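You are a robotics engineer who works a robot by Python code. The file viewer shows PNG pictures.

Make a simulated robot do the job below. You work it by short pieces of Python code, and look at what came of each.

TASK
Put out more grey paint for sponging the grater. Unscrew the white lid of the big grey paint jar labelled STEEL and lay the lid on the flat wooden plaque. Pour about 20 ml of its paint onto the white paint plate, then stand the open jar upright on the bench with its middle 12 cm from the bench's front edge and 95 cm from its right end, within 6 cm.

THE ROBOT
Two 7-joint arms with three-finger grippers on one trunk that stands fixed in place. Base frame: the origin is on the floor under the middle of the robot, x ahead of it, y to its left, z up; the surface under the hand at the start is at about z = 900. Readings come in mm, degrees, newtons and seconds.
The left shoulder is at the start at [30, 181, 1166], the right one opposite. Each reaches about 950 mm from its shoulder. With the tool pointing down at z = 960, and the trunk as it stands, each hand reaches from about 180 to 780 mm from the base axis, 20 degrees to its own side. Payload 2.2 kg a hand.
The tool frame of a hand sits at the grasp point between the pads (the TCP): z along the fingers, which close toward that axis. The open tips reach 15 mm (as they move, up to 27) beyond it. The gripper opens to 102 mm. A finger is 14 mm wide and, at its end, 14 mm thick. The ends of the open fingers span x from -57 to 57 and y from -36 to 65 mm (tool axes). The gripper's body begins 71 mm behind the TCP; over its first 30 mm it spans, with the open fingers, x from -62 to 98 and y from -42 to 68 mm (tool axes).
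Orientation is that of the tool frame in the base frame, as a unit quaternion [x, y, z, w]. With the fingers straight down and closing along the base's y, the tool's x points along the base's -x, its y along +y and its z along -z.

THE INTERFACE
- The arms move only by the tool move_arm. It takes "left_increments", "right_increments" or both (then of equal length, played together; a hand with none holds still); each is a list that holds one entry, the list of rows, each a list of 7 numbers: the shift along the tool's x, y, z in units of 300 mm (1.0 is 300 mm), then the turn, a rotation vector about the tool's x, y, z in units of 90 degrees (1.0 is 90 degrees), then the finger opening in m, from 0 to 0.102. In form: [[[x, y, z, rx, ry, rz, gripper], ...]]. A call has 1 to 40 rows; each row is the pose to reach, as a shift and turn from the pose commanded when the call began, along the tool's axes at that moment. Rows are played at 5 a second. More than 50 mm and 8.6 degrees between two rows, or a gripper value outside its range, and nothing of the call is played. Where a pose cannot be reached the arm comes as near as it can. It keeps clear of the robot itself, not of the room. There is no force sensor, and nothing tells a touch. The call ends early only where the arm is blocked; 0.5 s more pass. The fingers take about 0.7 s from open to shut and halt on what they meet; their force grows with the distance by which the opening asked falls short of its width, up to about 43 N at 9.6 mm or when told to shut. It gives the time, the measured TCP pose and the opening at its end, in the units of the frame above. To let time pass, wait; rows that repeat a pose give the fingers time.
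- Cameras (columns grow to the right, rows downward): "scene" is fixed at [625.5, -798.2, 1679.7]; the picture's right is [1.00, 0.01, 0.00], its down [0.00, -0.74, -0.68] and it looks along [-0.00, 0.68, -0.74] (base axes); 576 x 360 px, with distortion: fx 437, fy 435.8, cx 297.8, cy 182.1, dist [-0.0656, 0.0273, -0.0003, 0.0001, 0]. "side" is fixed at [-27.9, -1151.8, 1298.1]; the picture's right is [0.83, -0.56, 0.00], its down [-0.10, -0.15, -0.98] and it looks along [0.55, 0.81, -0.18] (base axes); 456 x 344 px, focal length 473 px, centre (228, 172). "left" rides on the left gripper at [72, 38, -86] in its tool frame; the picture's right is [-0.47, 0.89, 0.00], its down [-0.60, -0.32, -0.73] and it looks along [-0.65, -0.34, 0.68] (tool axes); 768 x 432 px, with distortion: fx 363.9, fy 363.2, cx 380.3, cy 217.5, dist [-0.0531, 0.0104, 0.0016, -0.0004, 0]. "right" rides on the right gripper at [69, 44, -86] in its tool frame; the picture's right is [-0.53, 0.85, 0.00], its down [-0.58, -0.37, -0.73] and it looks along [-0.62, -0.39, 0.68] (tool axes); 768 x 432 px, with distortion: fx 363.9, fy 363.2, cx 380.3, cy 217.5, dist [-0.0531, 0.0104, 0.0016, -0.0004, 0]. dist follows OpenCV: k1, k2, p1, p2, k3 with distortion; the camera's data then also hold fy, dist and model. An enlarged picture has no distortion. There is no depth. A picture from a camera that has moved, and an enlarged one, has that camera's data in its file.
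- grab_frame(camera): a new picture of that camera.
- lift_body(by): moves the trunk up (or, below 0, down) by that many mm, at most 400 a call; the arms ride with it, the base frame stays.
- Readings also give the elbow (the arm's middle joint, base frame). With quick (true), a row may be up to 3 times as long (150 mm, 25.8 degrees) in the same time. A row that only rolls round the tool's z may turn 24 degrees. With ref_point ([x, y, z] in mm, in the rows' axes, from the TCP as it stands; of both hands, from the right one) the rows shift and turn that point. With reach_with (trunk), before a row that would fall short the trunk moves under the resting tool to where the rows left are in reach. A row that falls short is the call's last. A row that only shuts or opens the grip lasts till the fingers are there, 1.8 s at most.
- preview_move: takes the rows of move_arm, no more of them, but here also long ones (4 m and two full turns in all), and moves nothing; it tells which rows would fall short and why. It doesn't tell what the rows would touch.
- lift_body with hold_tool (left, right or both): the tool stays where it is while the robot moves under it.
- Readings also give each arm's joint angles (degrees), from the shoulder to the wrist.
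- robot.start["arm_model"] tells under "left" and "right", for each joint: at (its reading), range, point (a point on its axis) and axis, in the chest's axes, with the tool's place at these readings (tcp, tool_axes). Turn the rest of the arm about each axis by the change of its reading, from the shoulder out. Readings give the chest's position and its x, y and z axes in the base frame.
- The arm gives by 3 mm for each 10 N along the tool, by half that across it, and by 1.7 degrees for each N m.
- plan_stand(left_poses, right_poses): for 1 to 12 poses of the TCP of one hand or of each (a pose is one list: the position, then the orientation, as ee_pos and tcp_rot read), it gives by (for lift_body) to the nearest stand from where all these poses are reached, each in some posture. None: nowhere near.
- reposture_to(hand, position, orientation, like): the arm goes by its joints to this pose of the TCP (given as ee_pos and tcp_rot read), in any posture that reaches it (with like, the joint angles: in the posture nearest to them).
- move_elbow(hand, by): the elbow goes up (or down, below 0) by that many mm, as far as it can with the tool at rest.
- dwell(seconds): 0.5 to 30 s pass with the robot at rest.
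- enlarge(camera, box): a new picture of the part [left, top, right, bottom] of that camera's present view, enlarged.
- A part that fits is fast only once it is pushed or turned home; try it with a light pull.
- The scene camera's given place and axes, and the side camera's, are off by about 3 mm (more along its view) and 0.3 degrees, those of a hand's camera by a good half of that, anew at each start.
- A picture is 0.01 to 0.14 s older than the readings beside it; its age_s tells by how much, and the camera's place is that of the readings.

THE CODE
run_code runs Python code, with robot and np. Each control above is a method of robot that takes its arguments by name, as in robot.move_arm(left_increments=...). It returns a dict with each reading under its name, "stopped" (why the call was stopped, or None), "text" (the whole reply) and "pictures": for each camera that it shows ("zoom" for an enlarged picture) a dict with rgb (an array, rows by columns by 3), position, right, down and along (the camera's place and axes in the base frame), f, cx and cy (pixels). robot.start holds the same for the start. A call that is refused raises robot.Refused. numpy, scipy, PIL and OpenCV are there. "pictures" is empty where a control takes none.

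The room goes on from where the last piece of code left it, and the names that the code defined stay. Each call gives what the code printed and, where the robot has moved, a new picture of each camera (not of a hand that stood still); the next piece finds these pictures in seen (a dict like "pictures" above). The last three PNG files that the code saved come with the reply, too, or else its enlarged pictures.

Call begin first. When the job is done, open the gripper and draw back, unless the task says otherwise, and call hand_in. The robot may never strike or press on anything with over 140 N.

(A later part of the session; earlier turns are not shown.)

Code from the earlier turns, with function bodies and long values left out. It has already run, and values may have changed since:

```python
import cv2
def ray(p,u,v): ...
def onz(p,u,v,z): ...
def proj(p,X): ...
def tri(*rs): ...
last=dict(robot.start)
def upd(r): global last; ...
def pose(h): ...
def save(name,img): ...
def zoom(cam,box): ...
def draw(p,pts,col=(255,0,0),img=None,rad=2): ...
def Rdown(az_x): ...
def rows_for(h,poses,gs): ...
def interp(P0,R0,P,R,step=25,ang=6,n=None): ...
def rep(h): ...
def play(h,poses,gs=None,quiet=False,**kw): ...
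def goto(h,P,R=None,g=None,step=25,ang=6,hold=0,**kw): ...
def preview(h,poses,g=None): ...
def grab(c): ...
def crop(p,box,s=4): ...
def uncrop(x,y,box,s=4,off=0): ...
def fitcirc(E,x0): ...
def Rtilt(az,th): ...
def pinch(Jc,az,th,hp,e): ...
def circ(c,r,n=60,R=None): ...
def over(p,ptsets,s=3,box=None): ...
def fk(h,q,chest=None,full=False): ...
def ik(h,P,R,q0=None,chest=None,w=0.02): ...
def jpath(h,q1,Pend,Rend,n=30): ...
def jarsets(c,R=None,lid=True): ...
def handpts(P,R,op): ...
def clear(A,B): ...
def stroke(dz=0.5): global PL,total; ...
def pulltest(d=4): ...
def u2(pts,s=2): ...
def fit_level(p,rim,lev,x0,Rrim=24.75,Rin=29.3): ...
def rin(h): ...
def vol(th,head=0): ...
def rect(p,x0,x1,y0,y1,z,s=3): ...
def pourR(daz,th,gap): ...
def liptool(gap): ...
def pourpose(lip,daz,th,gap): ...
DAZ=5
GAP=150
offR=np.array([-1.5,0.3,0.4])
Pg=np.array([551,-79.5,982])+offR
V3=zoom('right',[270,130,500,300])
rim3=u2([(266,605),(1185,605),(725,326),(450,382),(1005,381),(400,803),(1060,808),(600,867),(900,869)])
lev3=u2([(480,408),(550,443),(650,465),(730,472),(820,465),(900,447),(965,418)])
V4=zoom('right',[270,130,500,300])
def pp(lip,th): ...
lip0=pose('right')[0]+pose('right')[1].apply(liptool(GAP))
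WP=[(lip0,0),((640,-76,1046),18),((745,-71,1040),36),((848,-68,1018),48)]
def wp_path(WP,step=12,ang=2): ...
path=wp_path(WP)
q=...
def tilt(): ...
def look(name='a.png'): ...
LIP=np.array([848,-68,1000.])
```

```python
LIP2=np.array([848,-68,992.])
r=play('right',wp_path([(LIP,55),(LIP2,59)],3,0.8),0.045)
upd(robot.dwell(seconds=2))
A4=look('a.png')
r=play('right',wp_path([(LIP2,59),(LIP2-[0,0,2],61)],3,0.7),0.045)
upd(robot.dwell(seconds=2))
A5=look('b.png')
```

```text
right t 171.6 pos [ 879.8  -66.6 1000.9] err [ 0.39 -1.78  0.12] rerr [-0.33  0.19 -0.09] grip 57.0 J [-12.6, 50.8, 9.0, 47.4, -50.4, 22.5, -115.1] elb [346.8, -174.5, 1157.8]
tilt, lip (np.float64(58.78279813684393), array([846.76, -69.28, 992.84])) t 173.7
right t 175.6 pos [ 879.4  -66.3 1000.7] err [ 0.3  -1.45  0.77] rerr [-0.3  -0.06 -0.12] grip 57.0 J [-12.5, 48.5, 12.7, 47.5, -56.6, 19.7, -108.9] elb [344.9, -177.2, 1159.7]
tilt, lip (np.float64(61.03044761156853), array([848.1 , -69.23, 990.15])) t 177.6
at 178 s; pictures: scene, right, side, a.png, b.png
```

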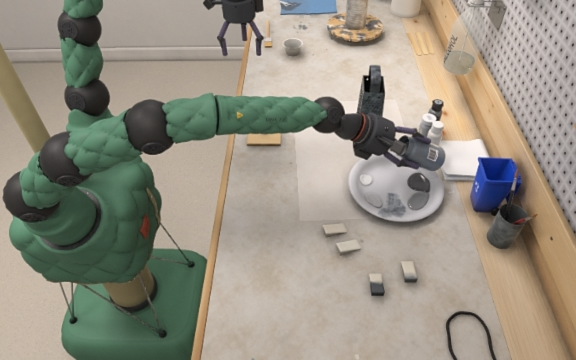

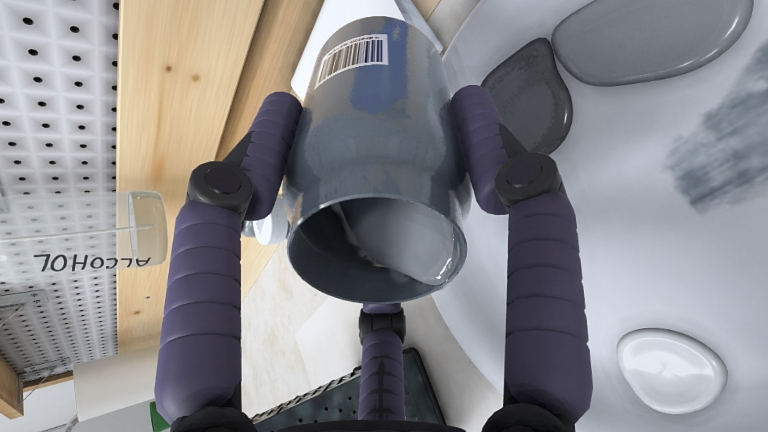

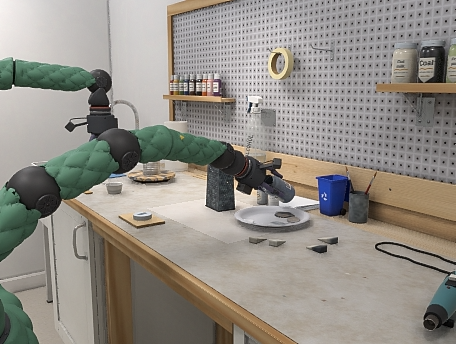

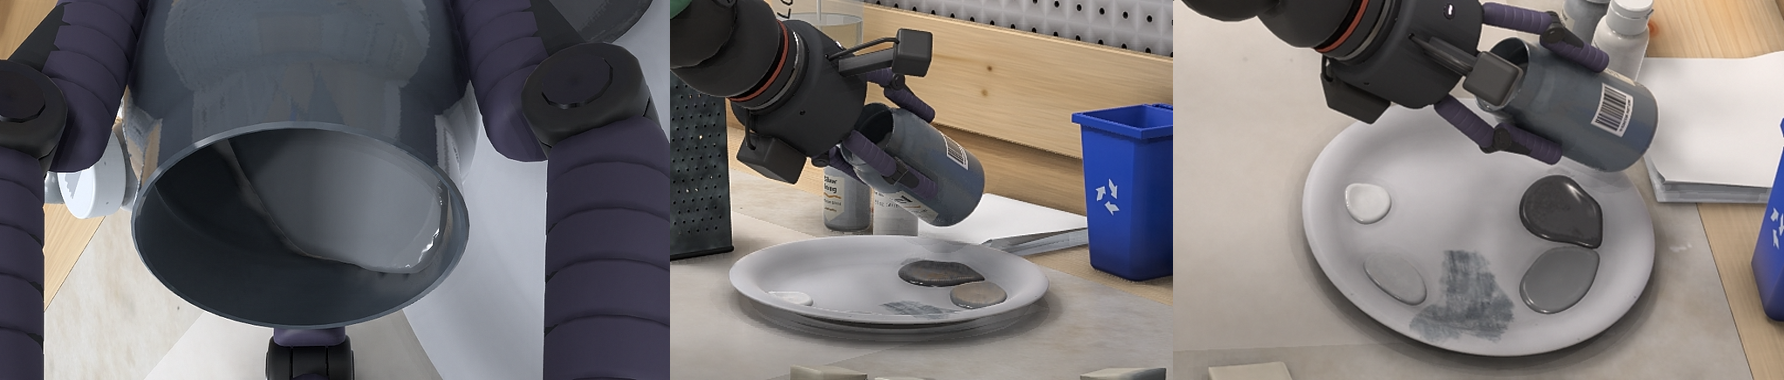

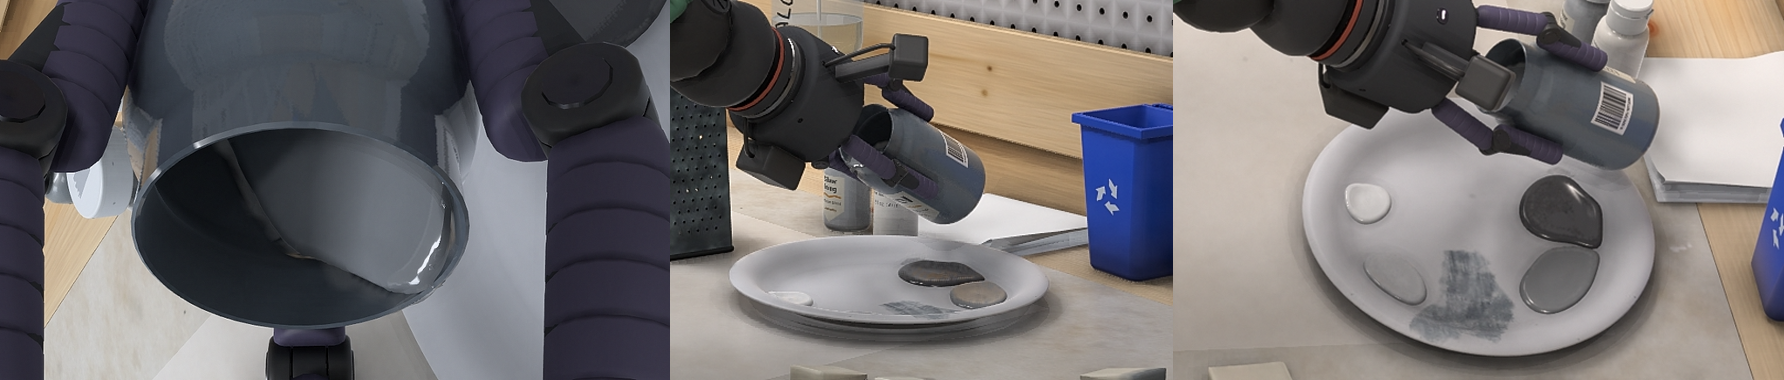

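```python
LIP3=np.array([848,-68,989.])
r=play('right',wp_path([(LIP2-[0,0,2],61),(LIP3,62.5)],3,0.5),0.045)
A6=look('a.png')
upd(robot.dwell(seconds=2))
A7=look('b.png')
upd(robot.dwell(seconds=3))
A8=look('c.png')
```

```text
right t 181.4 pos [879.5 -65.2 998.3] err [ 0.66 -0.33 -1.48] rerr [-0.51  0.16 -0.26] grip 57.0 J [-12.4, 47.0, 15.9, 46.6, -61.5, 18.4, -104.3] elb [341.6, -180.2, 1158.9]
tilt, lip (np.float64(62.29917577063013), array([847.12, -67.98, 988.03])) t 181.4
tilt, lip (np.float64(62.39857852088831), array([847.14, -68.04, 988.17])) t 184.4
tilt, lip (np.float64(62.39857852088831), array([847.14, -68.14, 988.17])) t 188.1
at 188 s; pictures: scene, side, a.png, b.png, c.png
```

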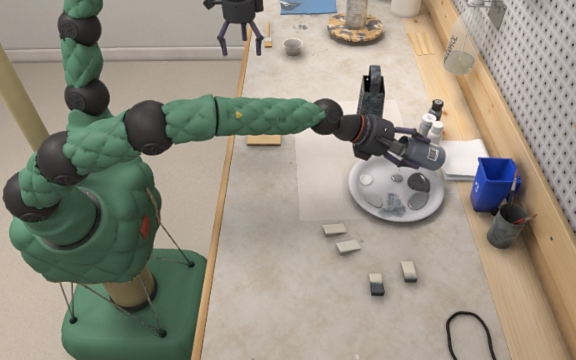

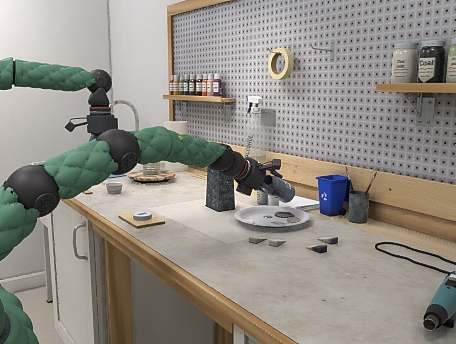

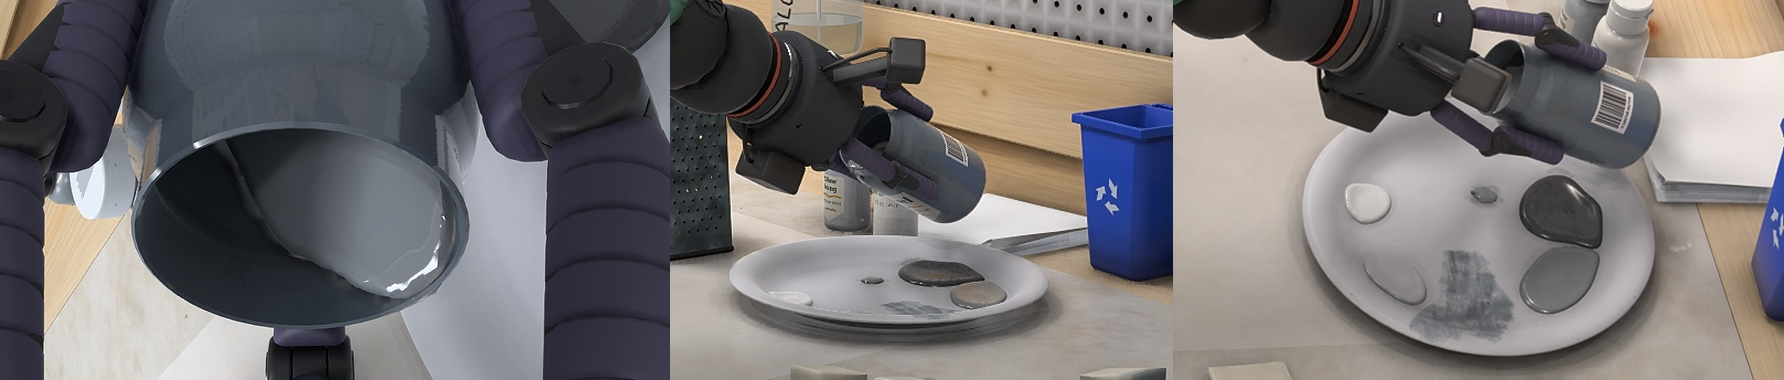

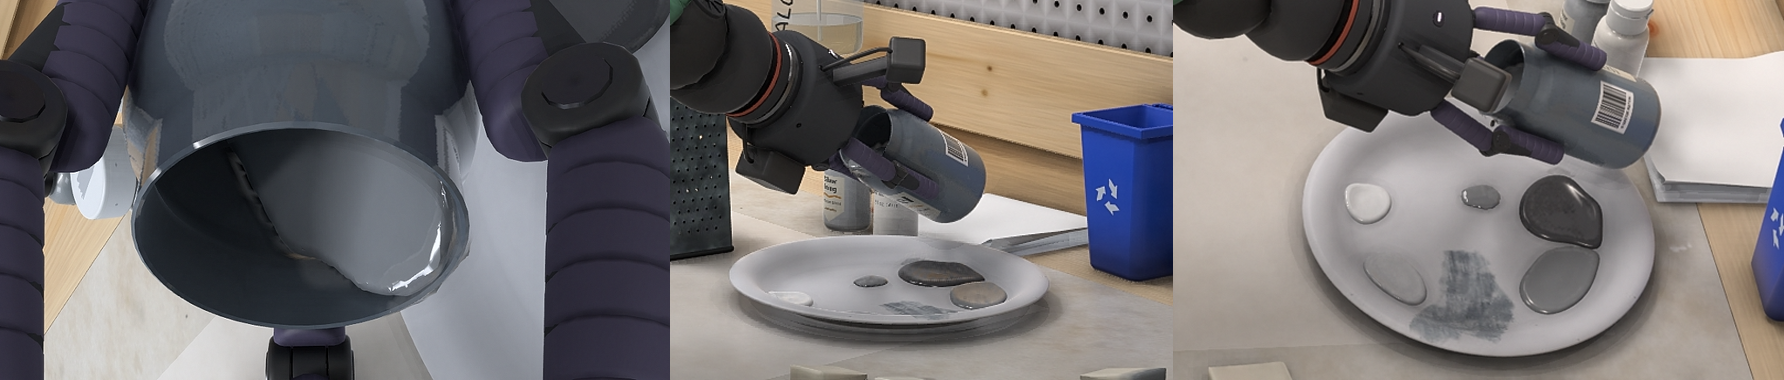

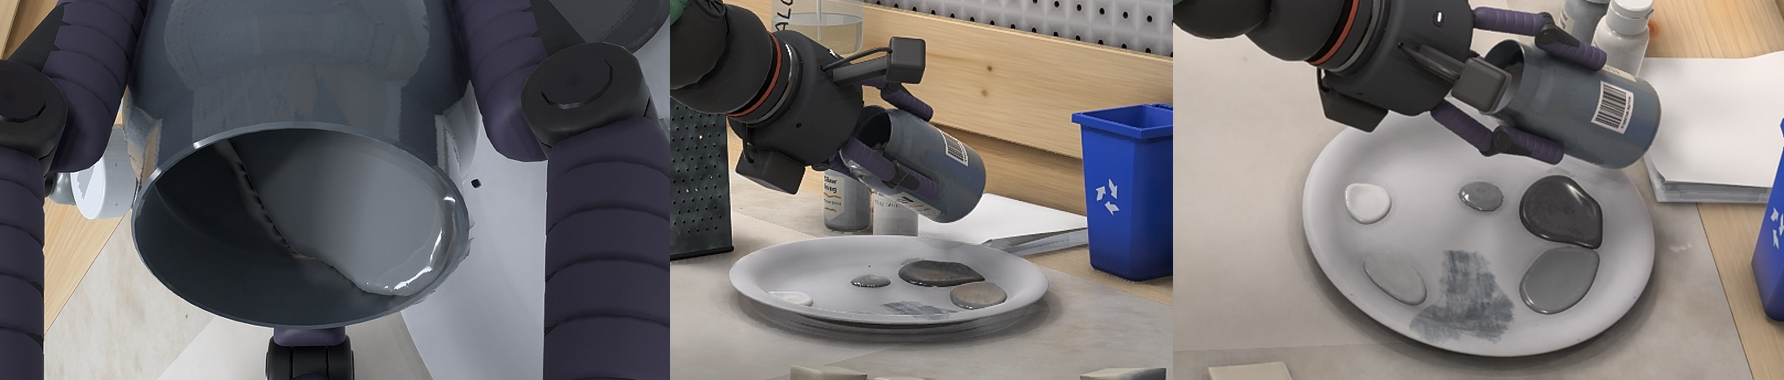

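```python
LIP4=np.array([836,-66,986.])
r=play('right',wp_path([(LIP3,62.5),(LIP4,65)],2,0.5),0.045)
A9=look('a.png')
upd(robot.dwell(seconds=1.5))
A10=look('b.png')
upd(robot.dwell(seconds=2))
A11=look('c.png')
```

```text
right t 192.6 pos [868.1 -64.4 999.7] err [ 1.74 -1.49  1.51] rerr [-0.45  0.03 -0.06] grip 56.1 J [-12.6, 41.6, 21.9, 48.8, -77.1, 16.0, -88.5] elb [330.1, -181.8, 1167.1]
tilt, lip (np.float64(64.93418324772375), array([836.23, -67.25, 987.95])) t 192.6
tilt, lip (np.float64(64.74011881339608), array([835.99, -67.39, 987.76])) t 194.8
tilt, lip (np.float64(64.74011881339608), array([835.99, -67.39, 987.86])) t 197.6
at 198 s; pictures: scene, right, side, a.png, b.png, c.png
```

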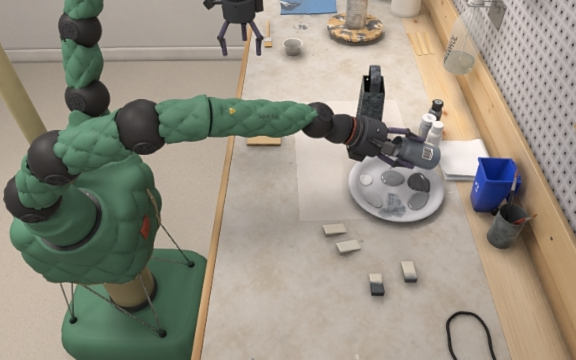

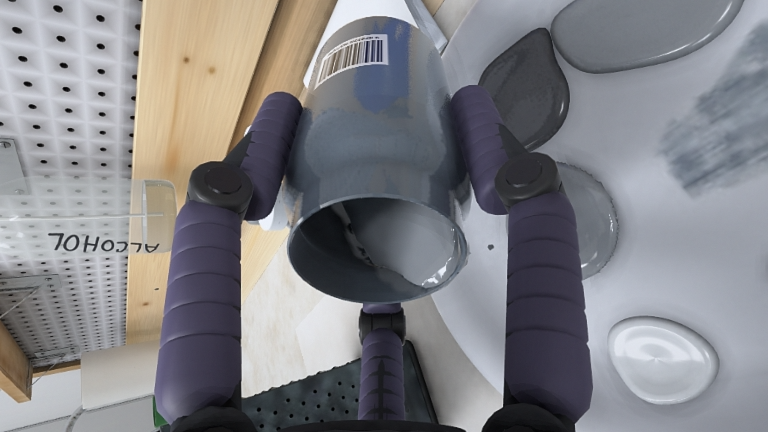

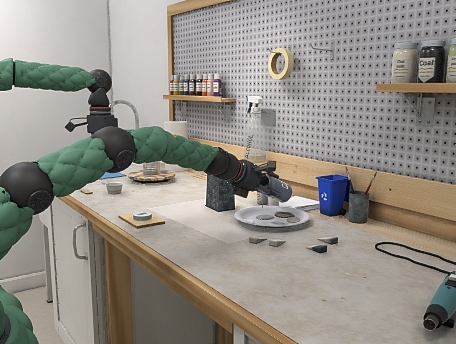

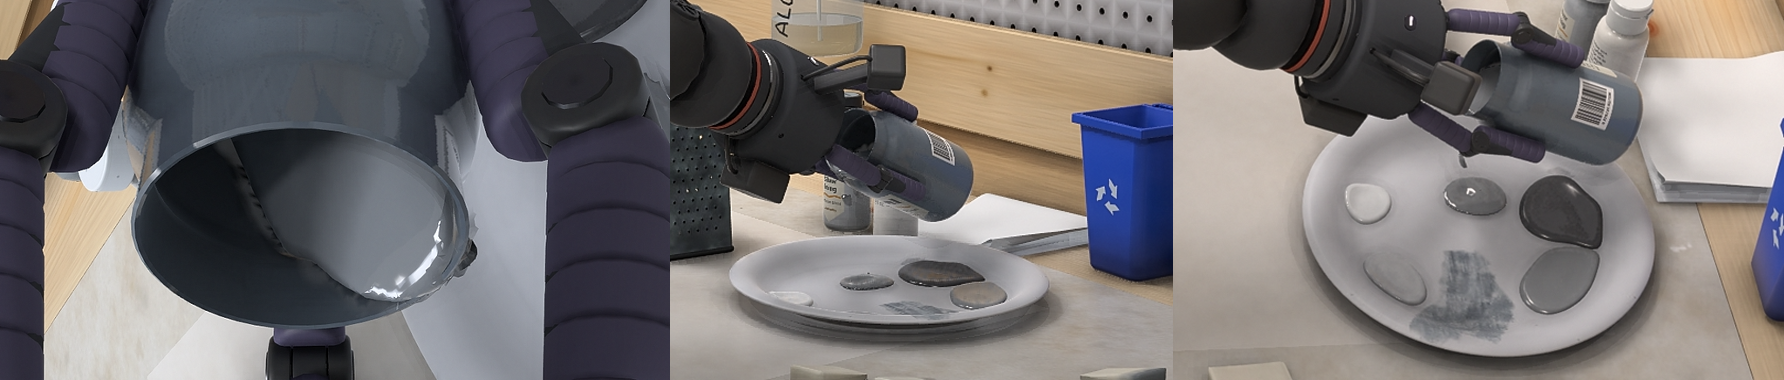

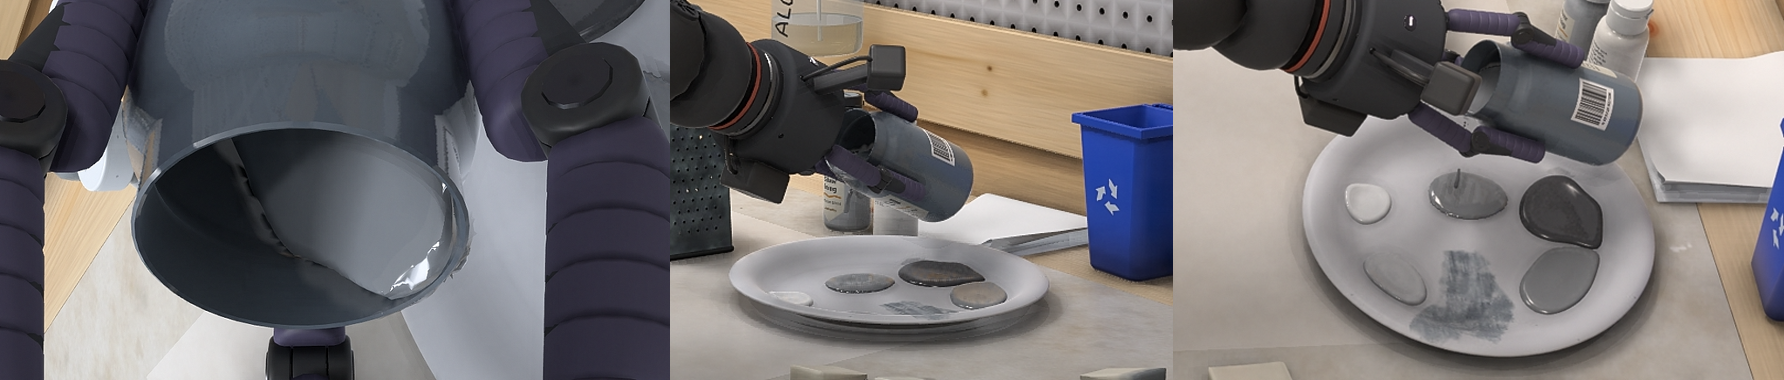

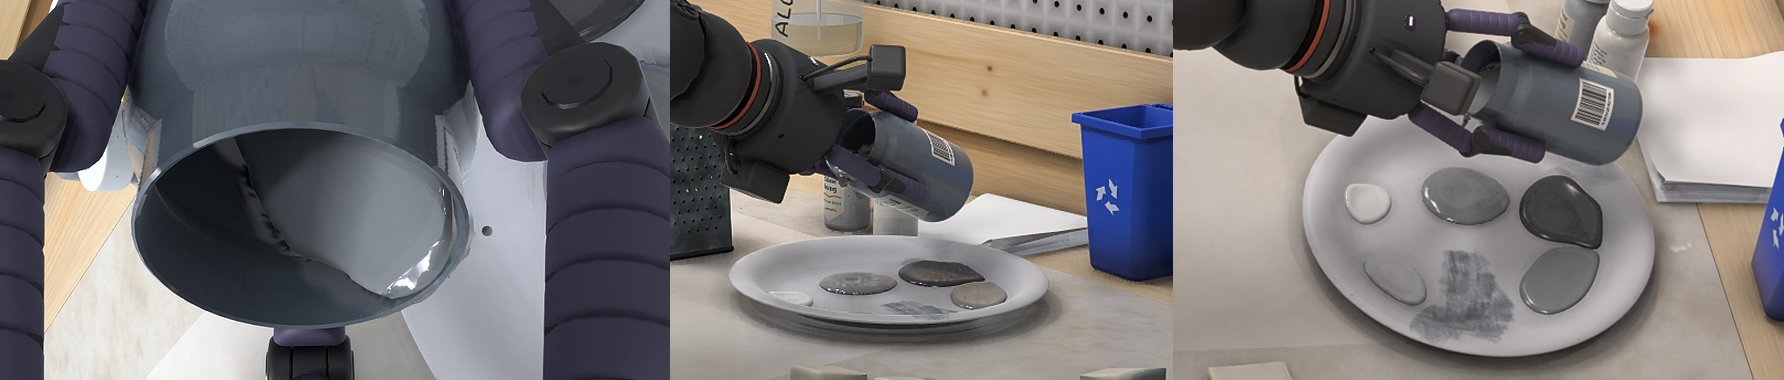

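```python
r=play('right',wp_path([(LIP4,65),((838,-66,998),55),((838,-66,1016),47)],5,2),0.045)
upd(robot.dwell(seconds=5))
A12=look('a.png')
UP=np.array([600,-78,1046.])
r=play('right',wp_path([((838,-66,1016),47),((745,-71,1040),34),((660,-76,1046),16),(UP,0)],12,2),0.045)
upd(robot.dwell(seconds=6))
V5=zoom('right',[270,130,500,300]);print(tilt())
def enh(p,s=2):
    im=cv2.resize(p['rgb'],None,fx=s,fy=s,interpolation=cv2.INTER_CUBIC).astype(float)
    return np.clip((im/110)**0.8*255,0,255)
save('b.png',enh(V5))
zpl=zoom('scene',[336,142,456,228]);save('c.png',rect(zpl,720,1000,-220,50,904))
```

```text
right t 202.6 pos [ 872.5  -63.4 1017.6] err [ 2.07 -0.67 -0.13] rerr [-0.22  0.1  -0.01] grip 56.1 J [-14.3, 63.4, -6.5, 37.5, -30.2, 44.5, -135.6] elb [367.4, -154.0, 1137.2]
tilt, lip (np.float64(46.84440772931131), array([ 838.36,  -66.48, 1016.46])) t 207.7
right t 214.2 pos [ 622.9  -76.4 1023.1] err [ 0.29 -0.81  0.7 ] rerr [-0.47 -0.01  0.04] grip 56.1 J [-18.6, 42.4, -2.8, 60.1, -19.4, 87.0, -134.2] elb [290.1, -186.6, 1235.2]
(np.float64(0.45853990277167334), array([ 598.64,  -78.54, 1047.16]))
at 220 s; pictures: scene, right, side, a.png, b.png, c.png
```

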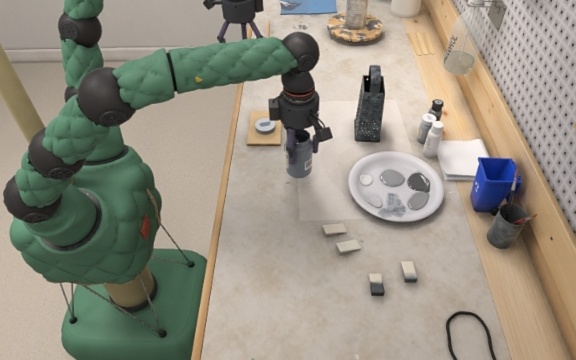

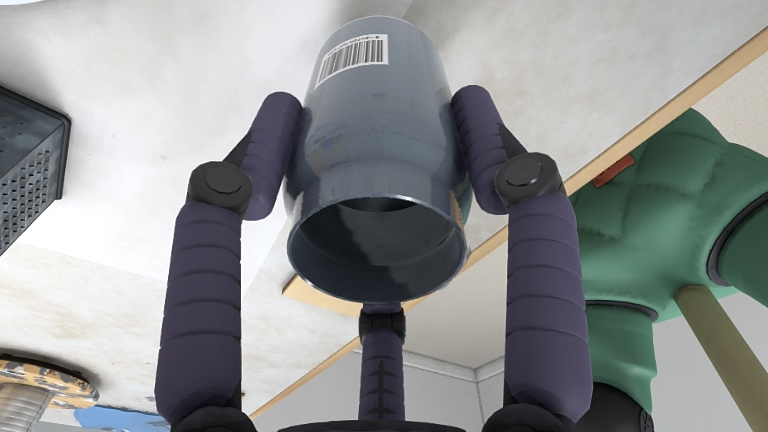

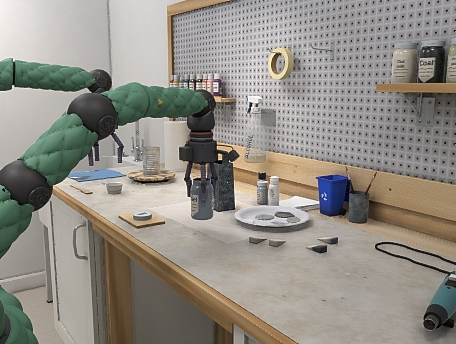

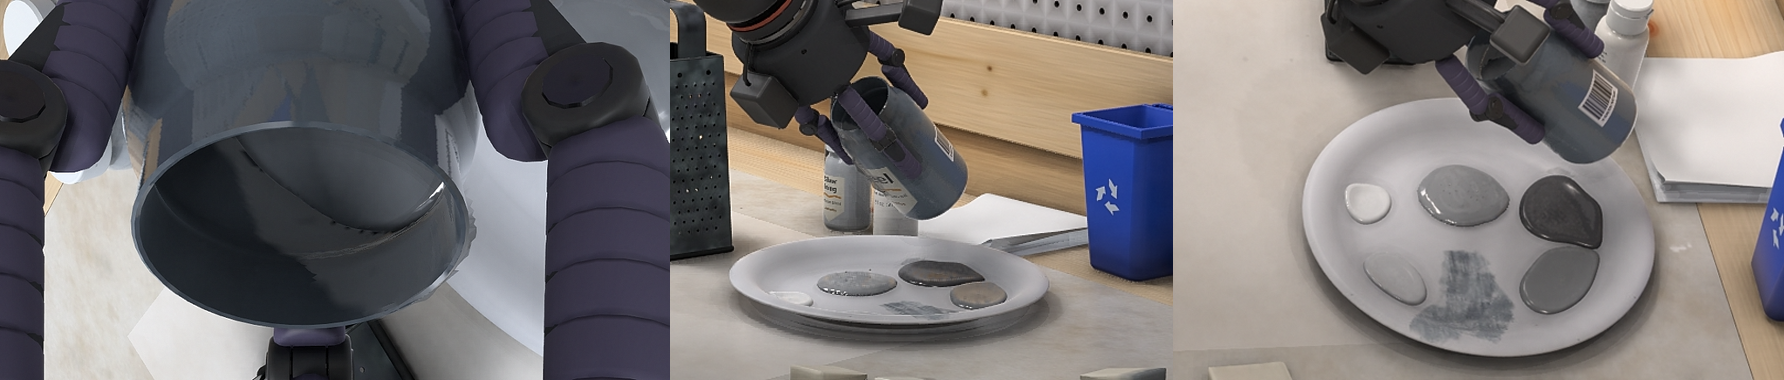

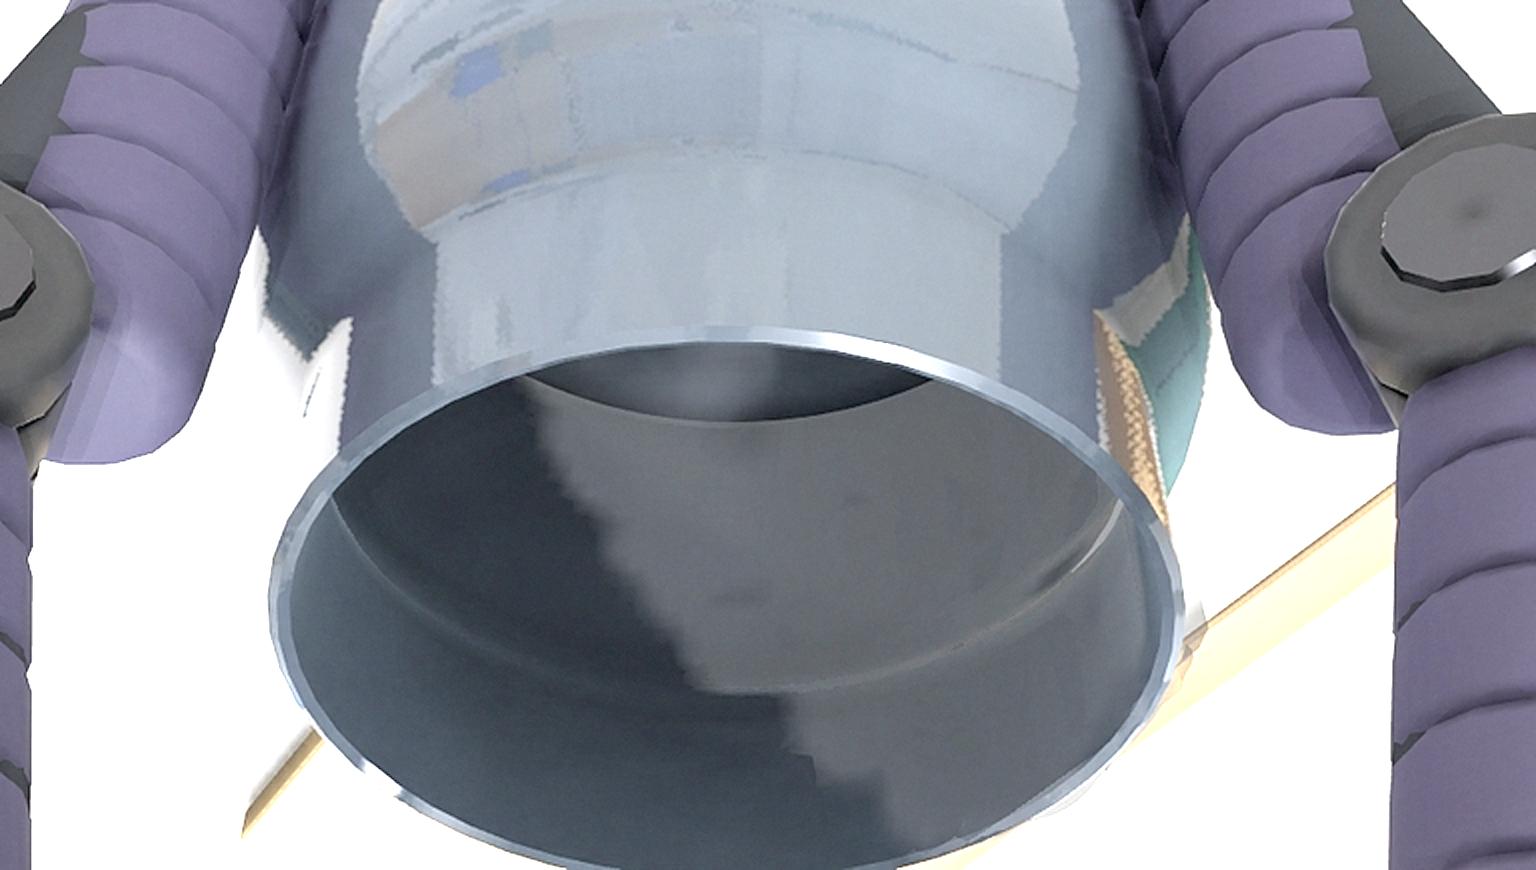

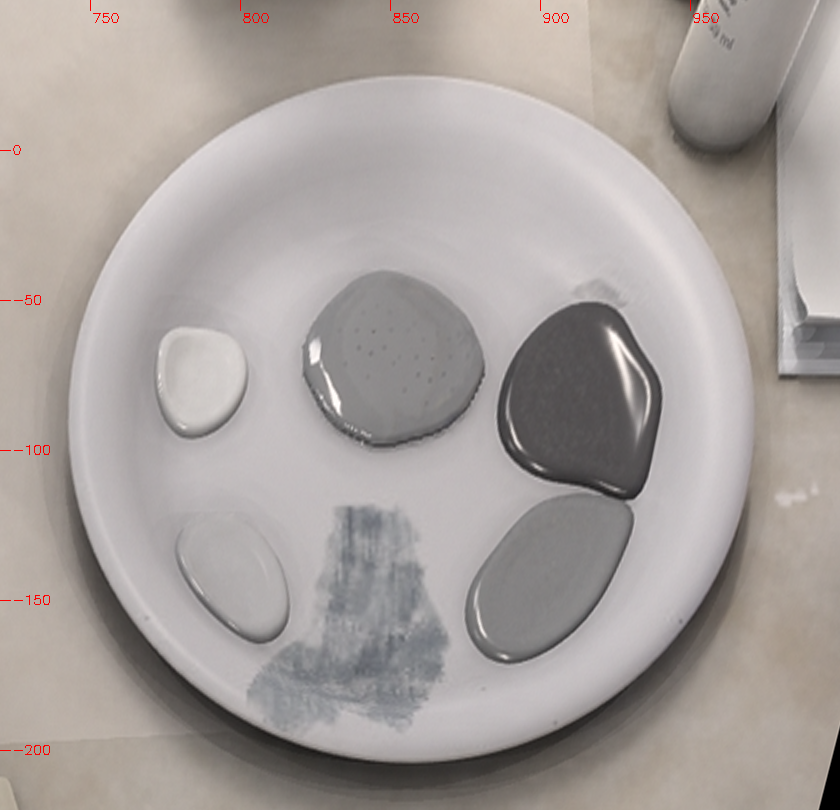

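```python
lev5=u2([(528,378),(600,406),(680,420),(730,422),(800,418),(870,402),(930,381)])
c5,zl5=fit_level(V5,rim3,lev5,[622,-76,1046])
c3,zl3=fit_level(V3,rim3,lev3,[551,-79,1006])
d5=c5[2]-zl5;d3=c3[2]-zl3
print('drop',d5-d3,'ml',(d5-d3)*np.pi*29.3**2/1000)
upd(robot.dwell(seconds=10))
V6=zoom('right',[270,130,500,300])
save('b.png',np.vstack([enh(x)[300:520,400:1060] for x in (V3,V4,V5,V6)]))
zs=zoom('side',[165,165,241,223]);save('a.png',cv2.resize(zs['rgb'],None,fx=2,fy=2,interpolation=cv2.INTER_CUBIC))
zs=zoom('side',[232,190,308,248]);save('c.png',cv2.resize(zs['rgb'],None,fx=3,fy=3,interpolation=cv2.INTER_CUBIC))
```

```text
rim [ 623.88  -75.54 1047.32] [ 0.3  -0.27 -0.13  0.02 -0.07  0.25  0.49 -0.9   0.24] depth 46.064834629054644 [ 0.03  0.19  0.05 -0.05 -0.   -0.16 -0.07] free 45.84315140860201 29.082661519733737
rim [ 552.58  -79.86 1005.26] [ 0.35 -0.19 -0.18 -0.03 -0.05  0.3   0.48 -0.92  0.18] depth 40.54785593410156 [ 0.23  0.37 -0.17 -0.16 -0.17  0.05 -0.09] free 42.166900080536266 30.928069001839642
drop 5.516978694953082 ml 14.879434304140872
at 230 s; pictures: scene, side, b.png, a.png, c.png
```

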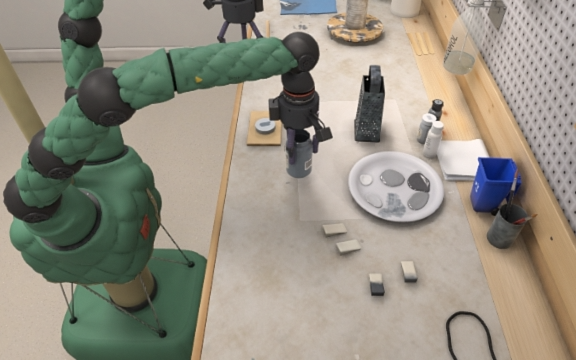

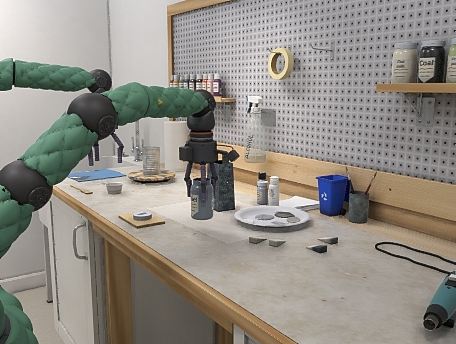

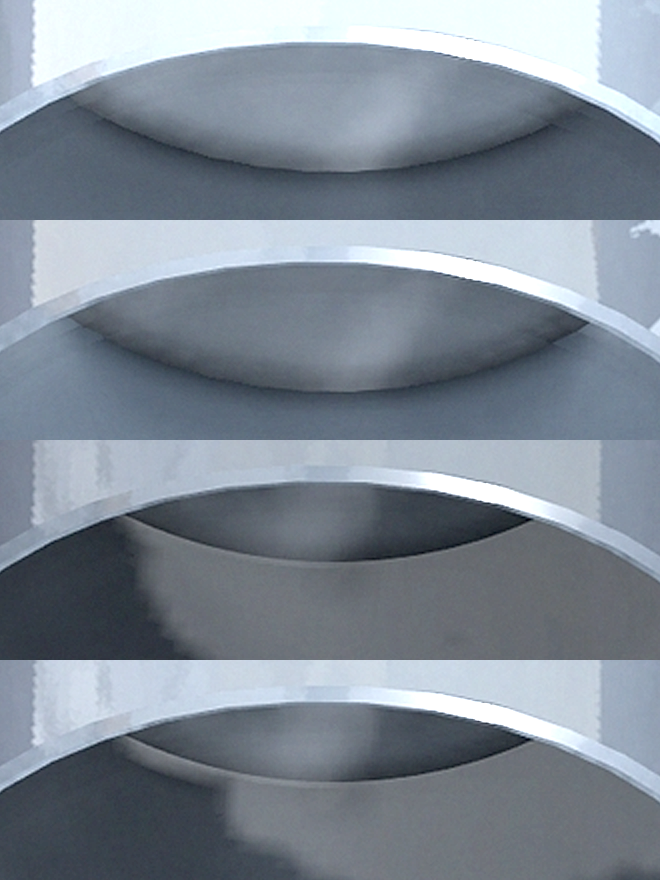

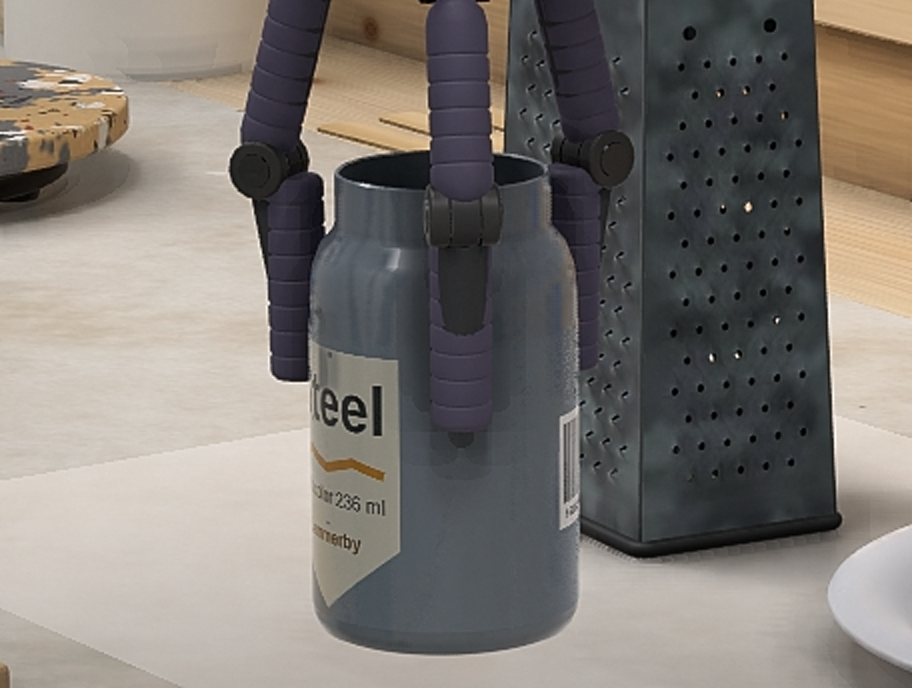

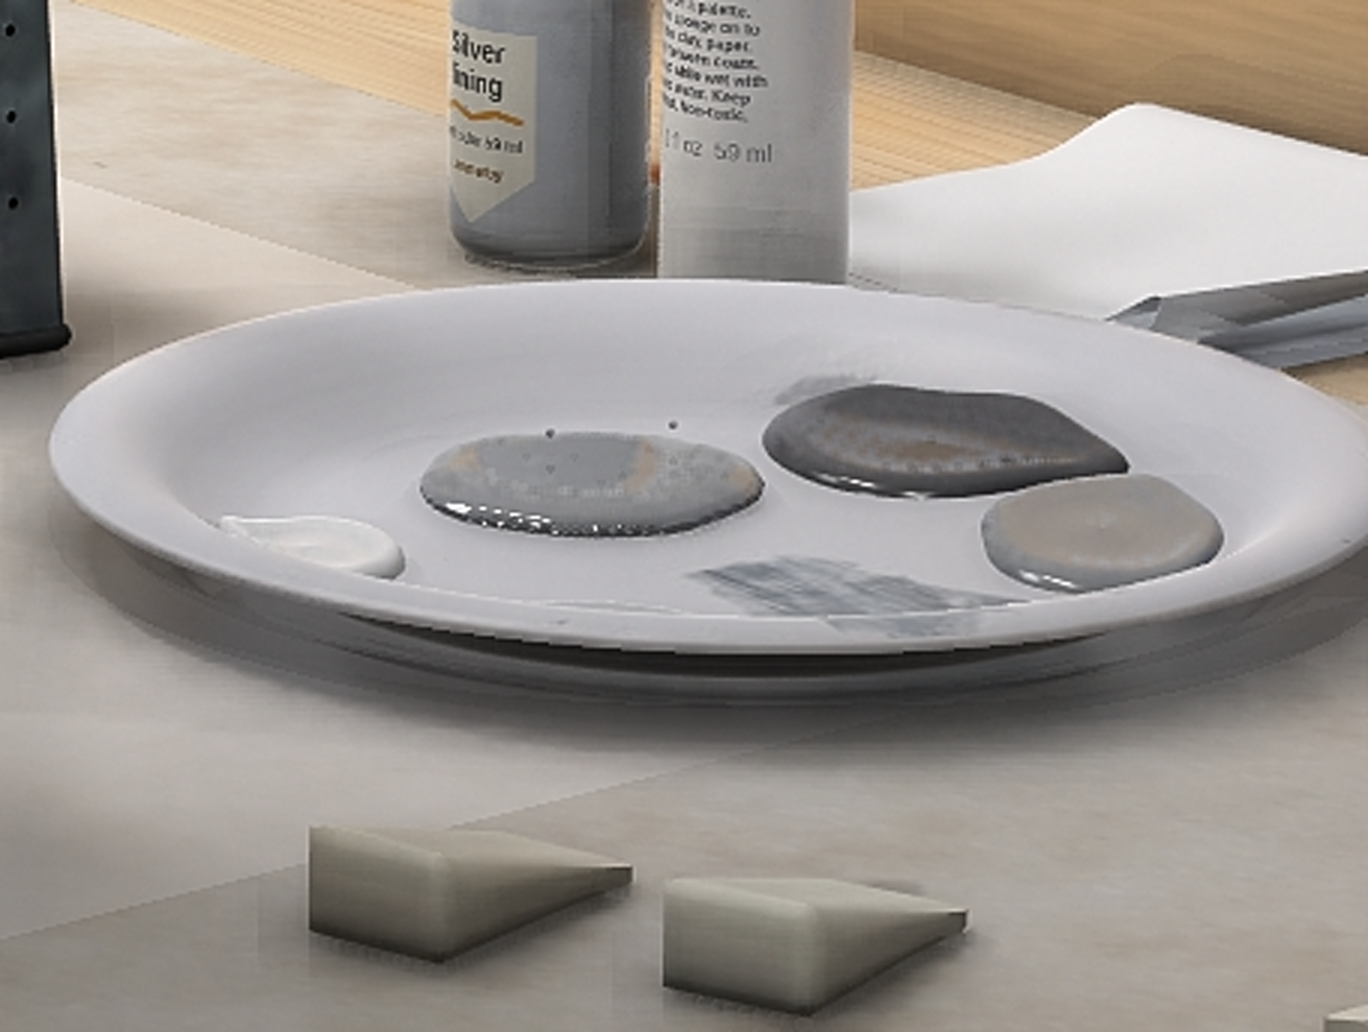

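```python
LA=np.array([833,-58,1016.]);LB=np.array([833,-58,992.]);LC=np.array([833,-58,984.])
r=play('right',wp_path([(UP,0),((660,-74,1046),16),((745,-66,1040),34),(LA,47)],12,2),0.045)
r=play('right',wp_path([(LA,47),(LB,59),(LC,63.5)],4,1),0.045)
B0=look('a.png')
r=play('right',wp_path([(LC,63.5),(LC,66.0)],4,0.5),0.045)
B1=look('a.png')
upd(robot.dwell(seconds=1.5))
B2=look('b.png')
upd(robot.dwell(seconds=1.5))
B3=look('c.png')
r=play('right',wp_path([(LC,66),(LB+[0,0,5],55),(LA,47)],5,2),0.045)
upd(robot.dwell(seconds=6))
```

```text
right t 236.0 pos [ 866.7  -55.1 1016.9] err [ 1.27 -0.37 -0.83] rerr [-0.42  0.14 -0.1 ] grip 56.1 J [-15.0, 60.9, -3.6, 38.5, -31.5, 43.8, -133.8] elb [360.7, -153.9, 1145.2]
right t 240.2 pos [864.2 -55.9 995.9] err [ 0.55 -1.01  0.55] rerr [-0.24 -0.04  0.12] grip 56.1 J [-13.2, 42.9, 19.4, 50.8, -75.5, 17.0, -89.5] elb [331.0, -180.0, 1168.6]
tilt, lip (np.float64(63.51515991588607), array([832.06, -58.82, 984.94])) t 240.2
right t 243.1 pos [864.2 -55.2 997.9] err [ 1.05 -0.27  1.15] rerr [-0.27 -0.03  0.03] grip 56.1 J [-13.1, 39.7, 26.7, 46.7, -83.8, 15.7, -81.5] elb [325.0, -180.6, 1160.8]
tilt, lip (np.float64(66.00880260221012), array([832.56, -58.04, 985.55])) t 243.1
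tilt, lip (np.float64(66.00880260221012), array([832.66, -57.64, 985.75])) t 245.3
tilt, lip (np.float64(66.00880260221012), array([832.66, -57.64, 985.75])) t 247.6
right t 251.8 pos [ 868.7  -55.8 1017.6] err [ 3.27 -1.07 -0.13] rerr [-0.16 -0.12 -0.27] grip 56.1 J [-14.9, 61.7, -5.6, 40.5, -31.9, 42.7, -133.1] elb [358.0, -155.0, 1147.8]
at 258 s; pictures: scene, right, side, a.png, b.png, c.png
```

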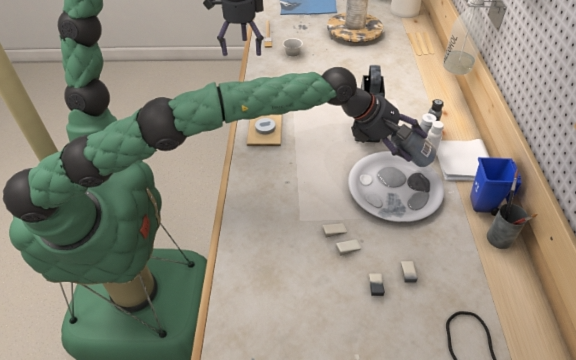

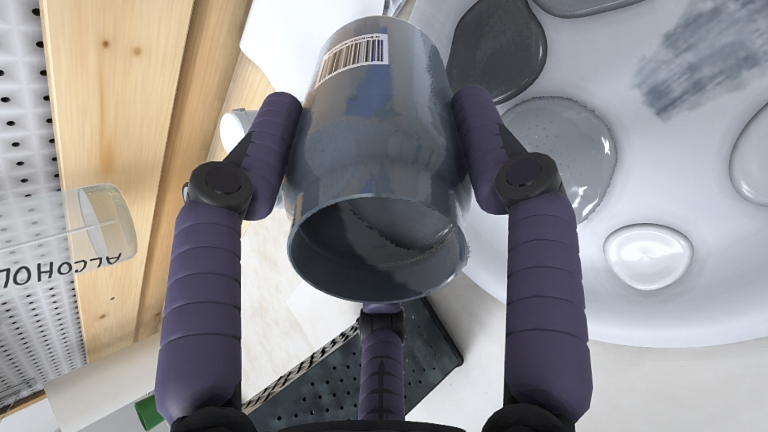

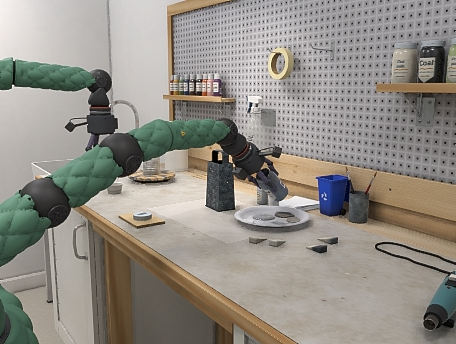

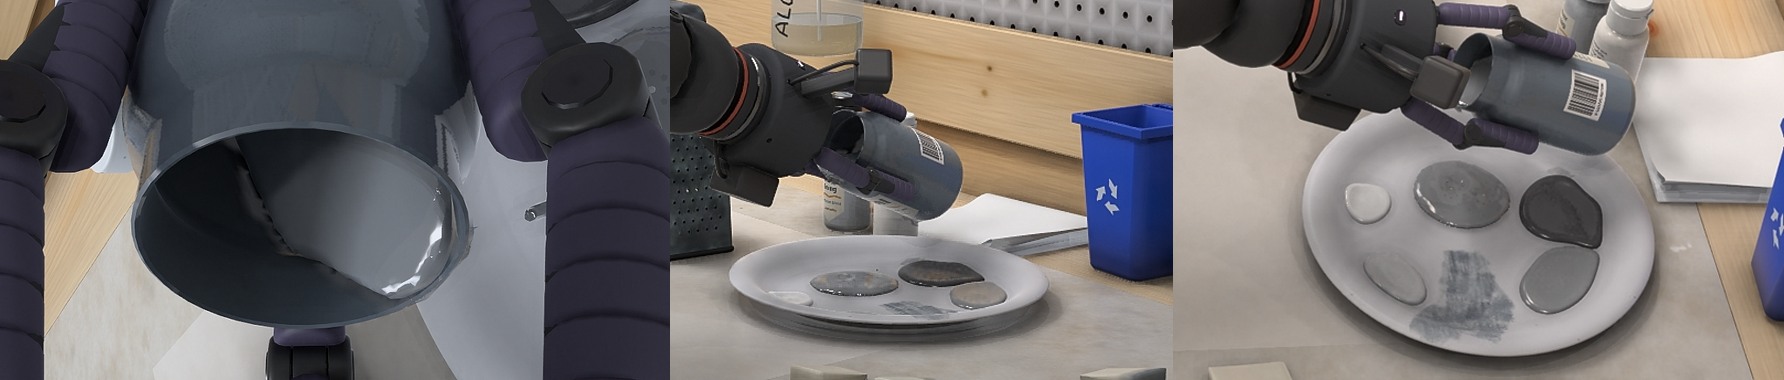

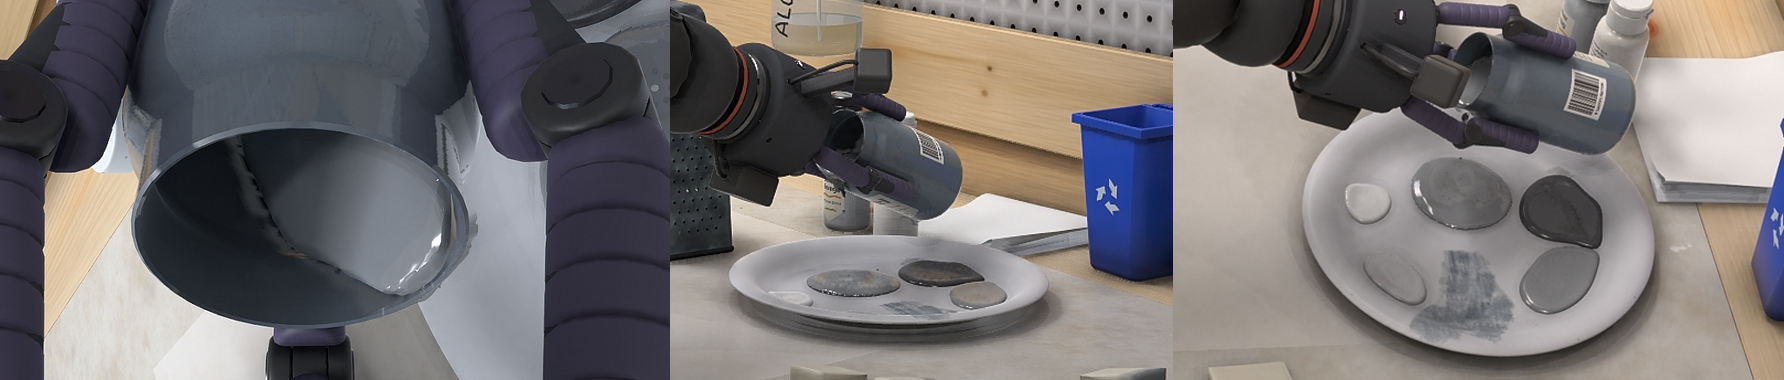

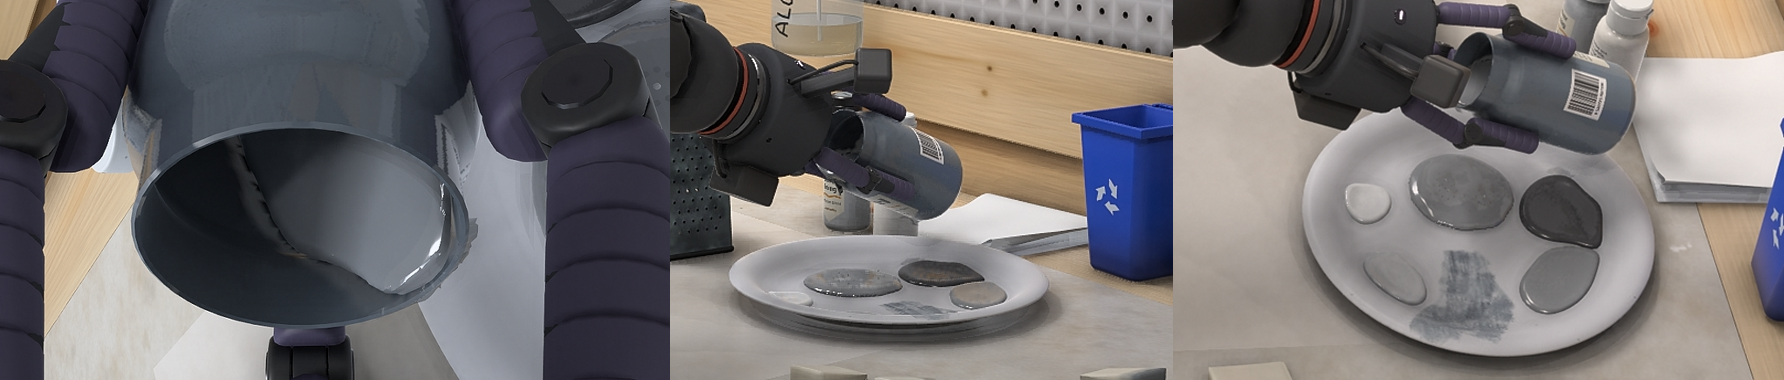

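```python
r=play('right',wp_path([(LA,47),((745,-66,1040),34),((660,-74,1046),16),(UP,0)],12,2),0.045)
upd(robot.dwell(seconds=6))
V7=zoom('right',[270,130,500,300]);print(tilt())
save('b.png',enh(V7))
zpl=zoom('scene',[336,142,456,228]);save('c.png',rect(zpl,720,1000,-220,50,904))
zs=zoom('side',[232,190,308,248]);save('a.png',cv2.resize(zs['rgb'],None,fx=3,fy=3,interpolation=cv2.INTER_CUBIC))
```

```text
right t 265.9 pos [ 625.5  -76.4 1022.6] err [ 2.89 -0.81  0.2 ] rerr [-0.11  0.02  0.04] grip 56.1 J [-18.5, 42.6, -3.0, 60.3, -19.2, 86.6, -134.3] elb [290.7, -187.0, 1236.1]
(np.float64(0.1146355493058455), array([ 601.2 ,  -78.68, 1046.41]))
at 272 s; pictures: scene, right, side, b.png, c.png, a.png
```

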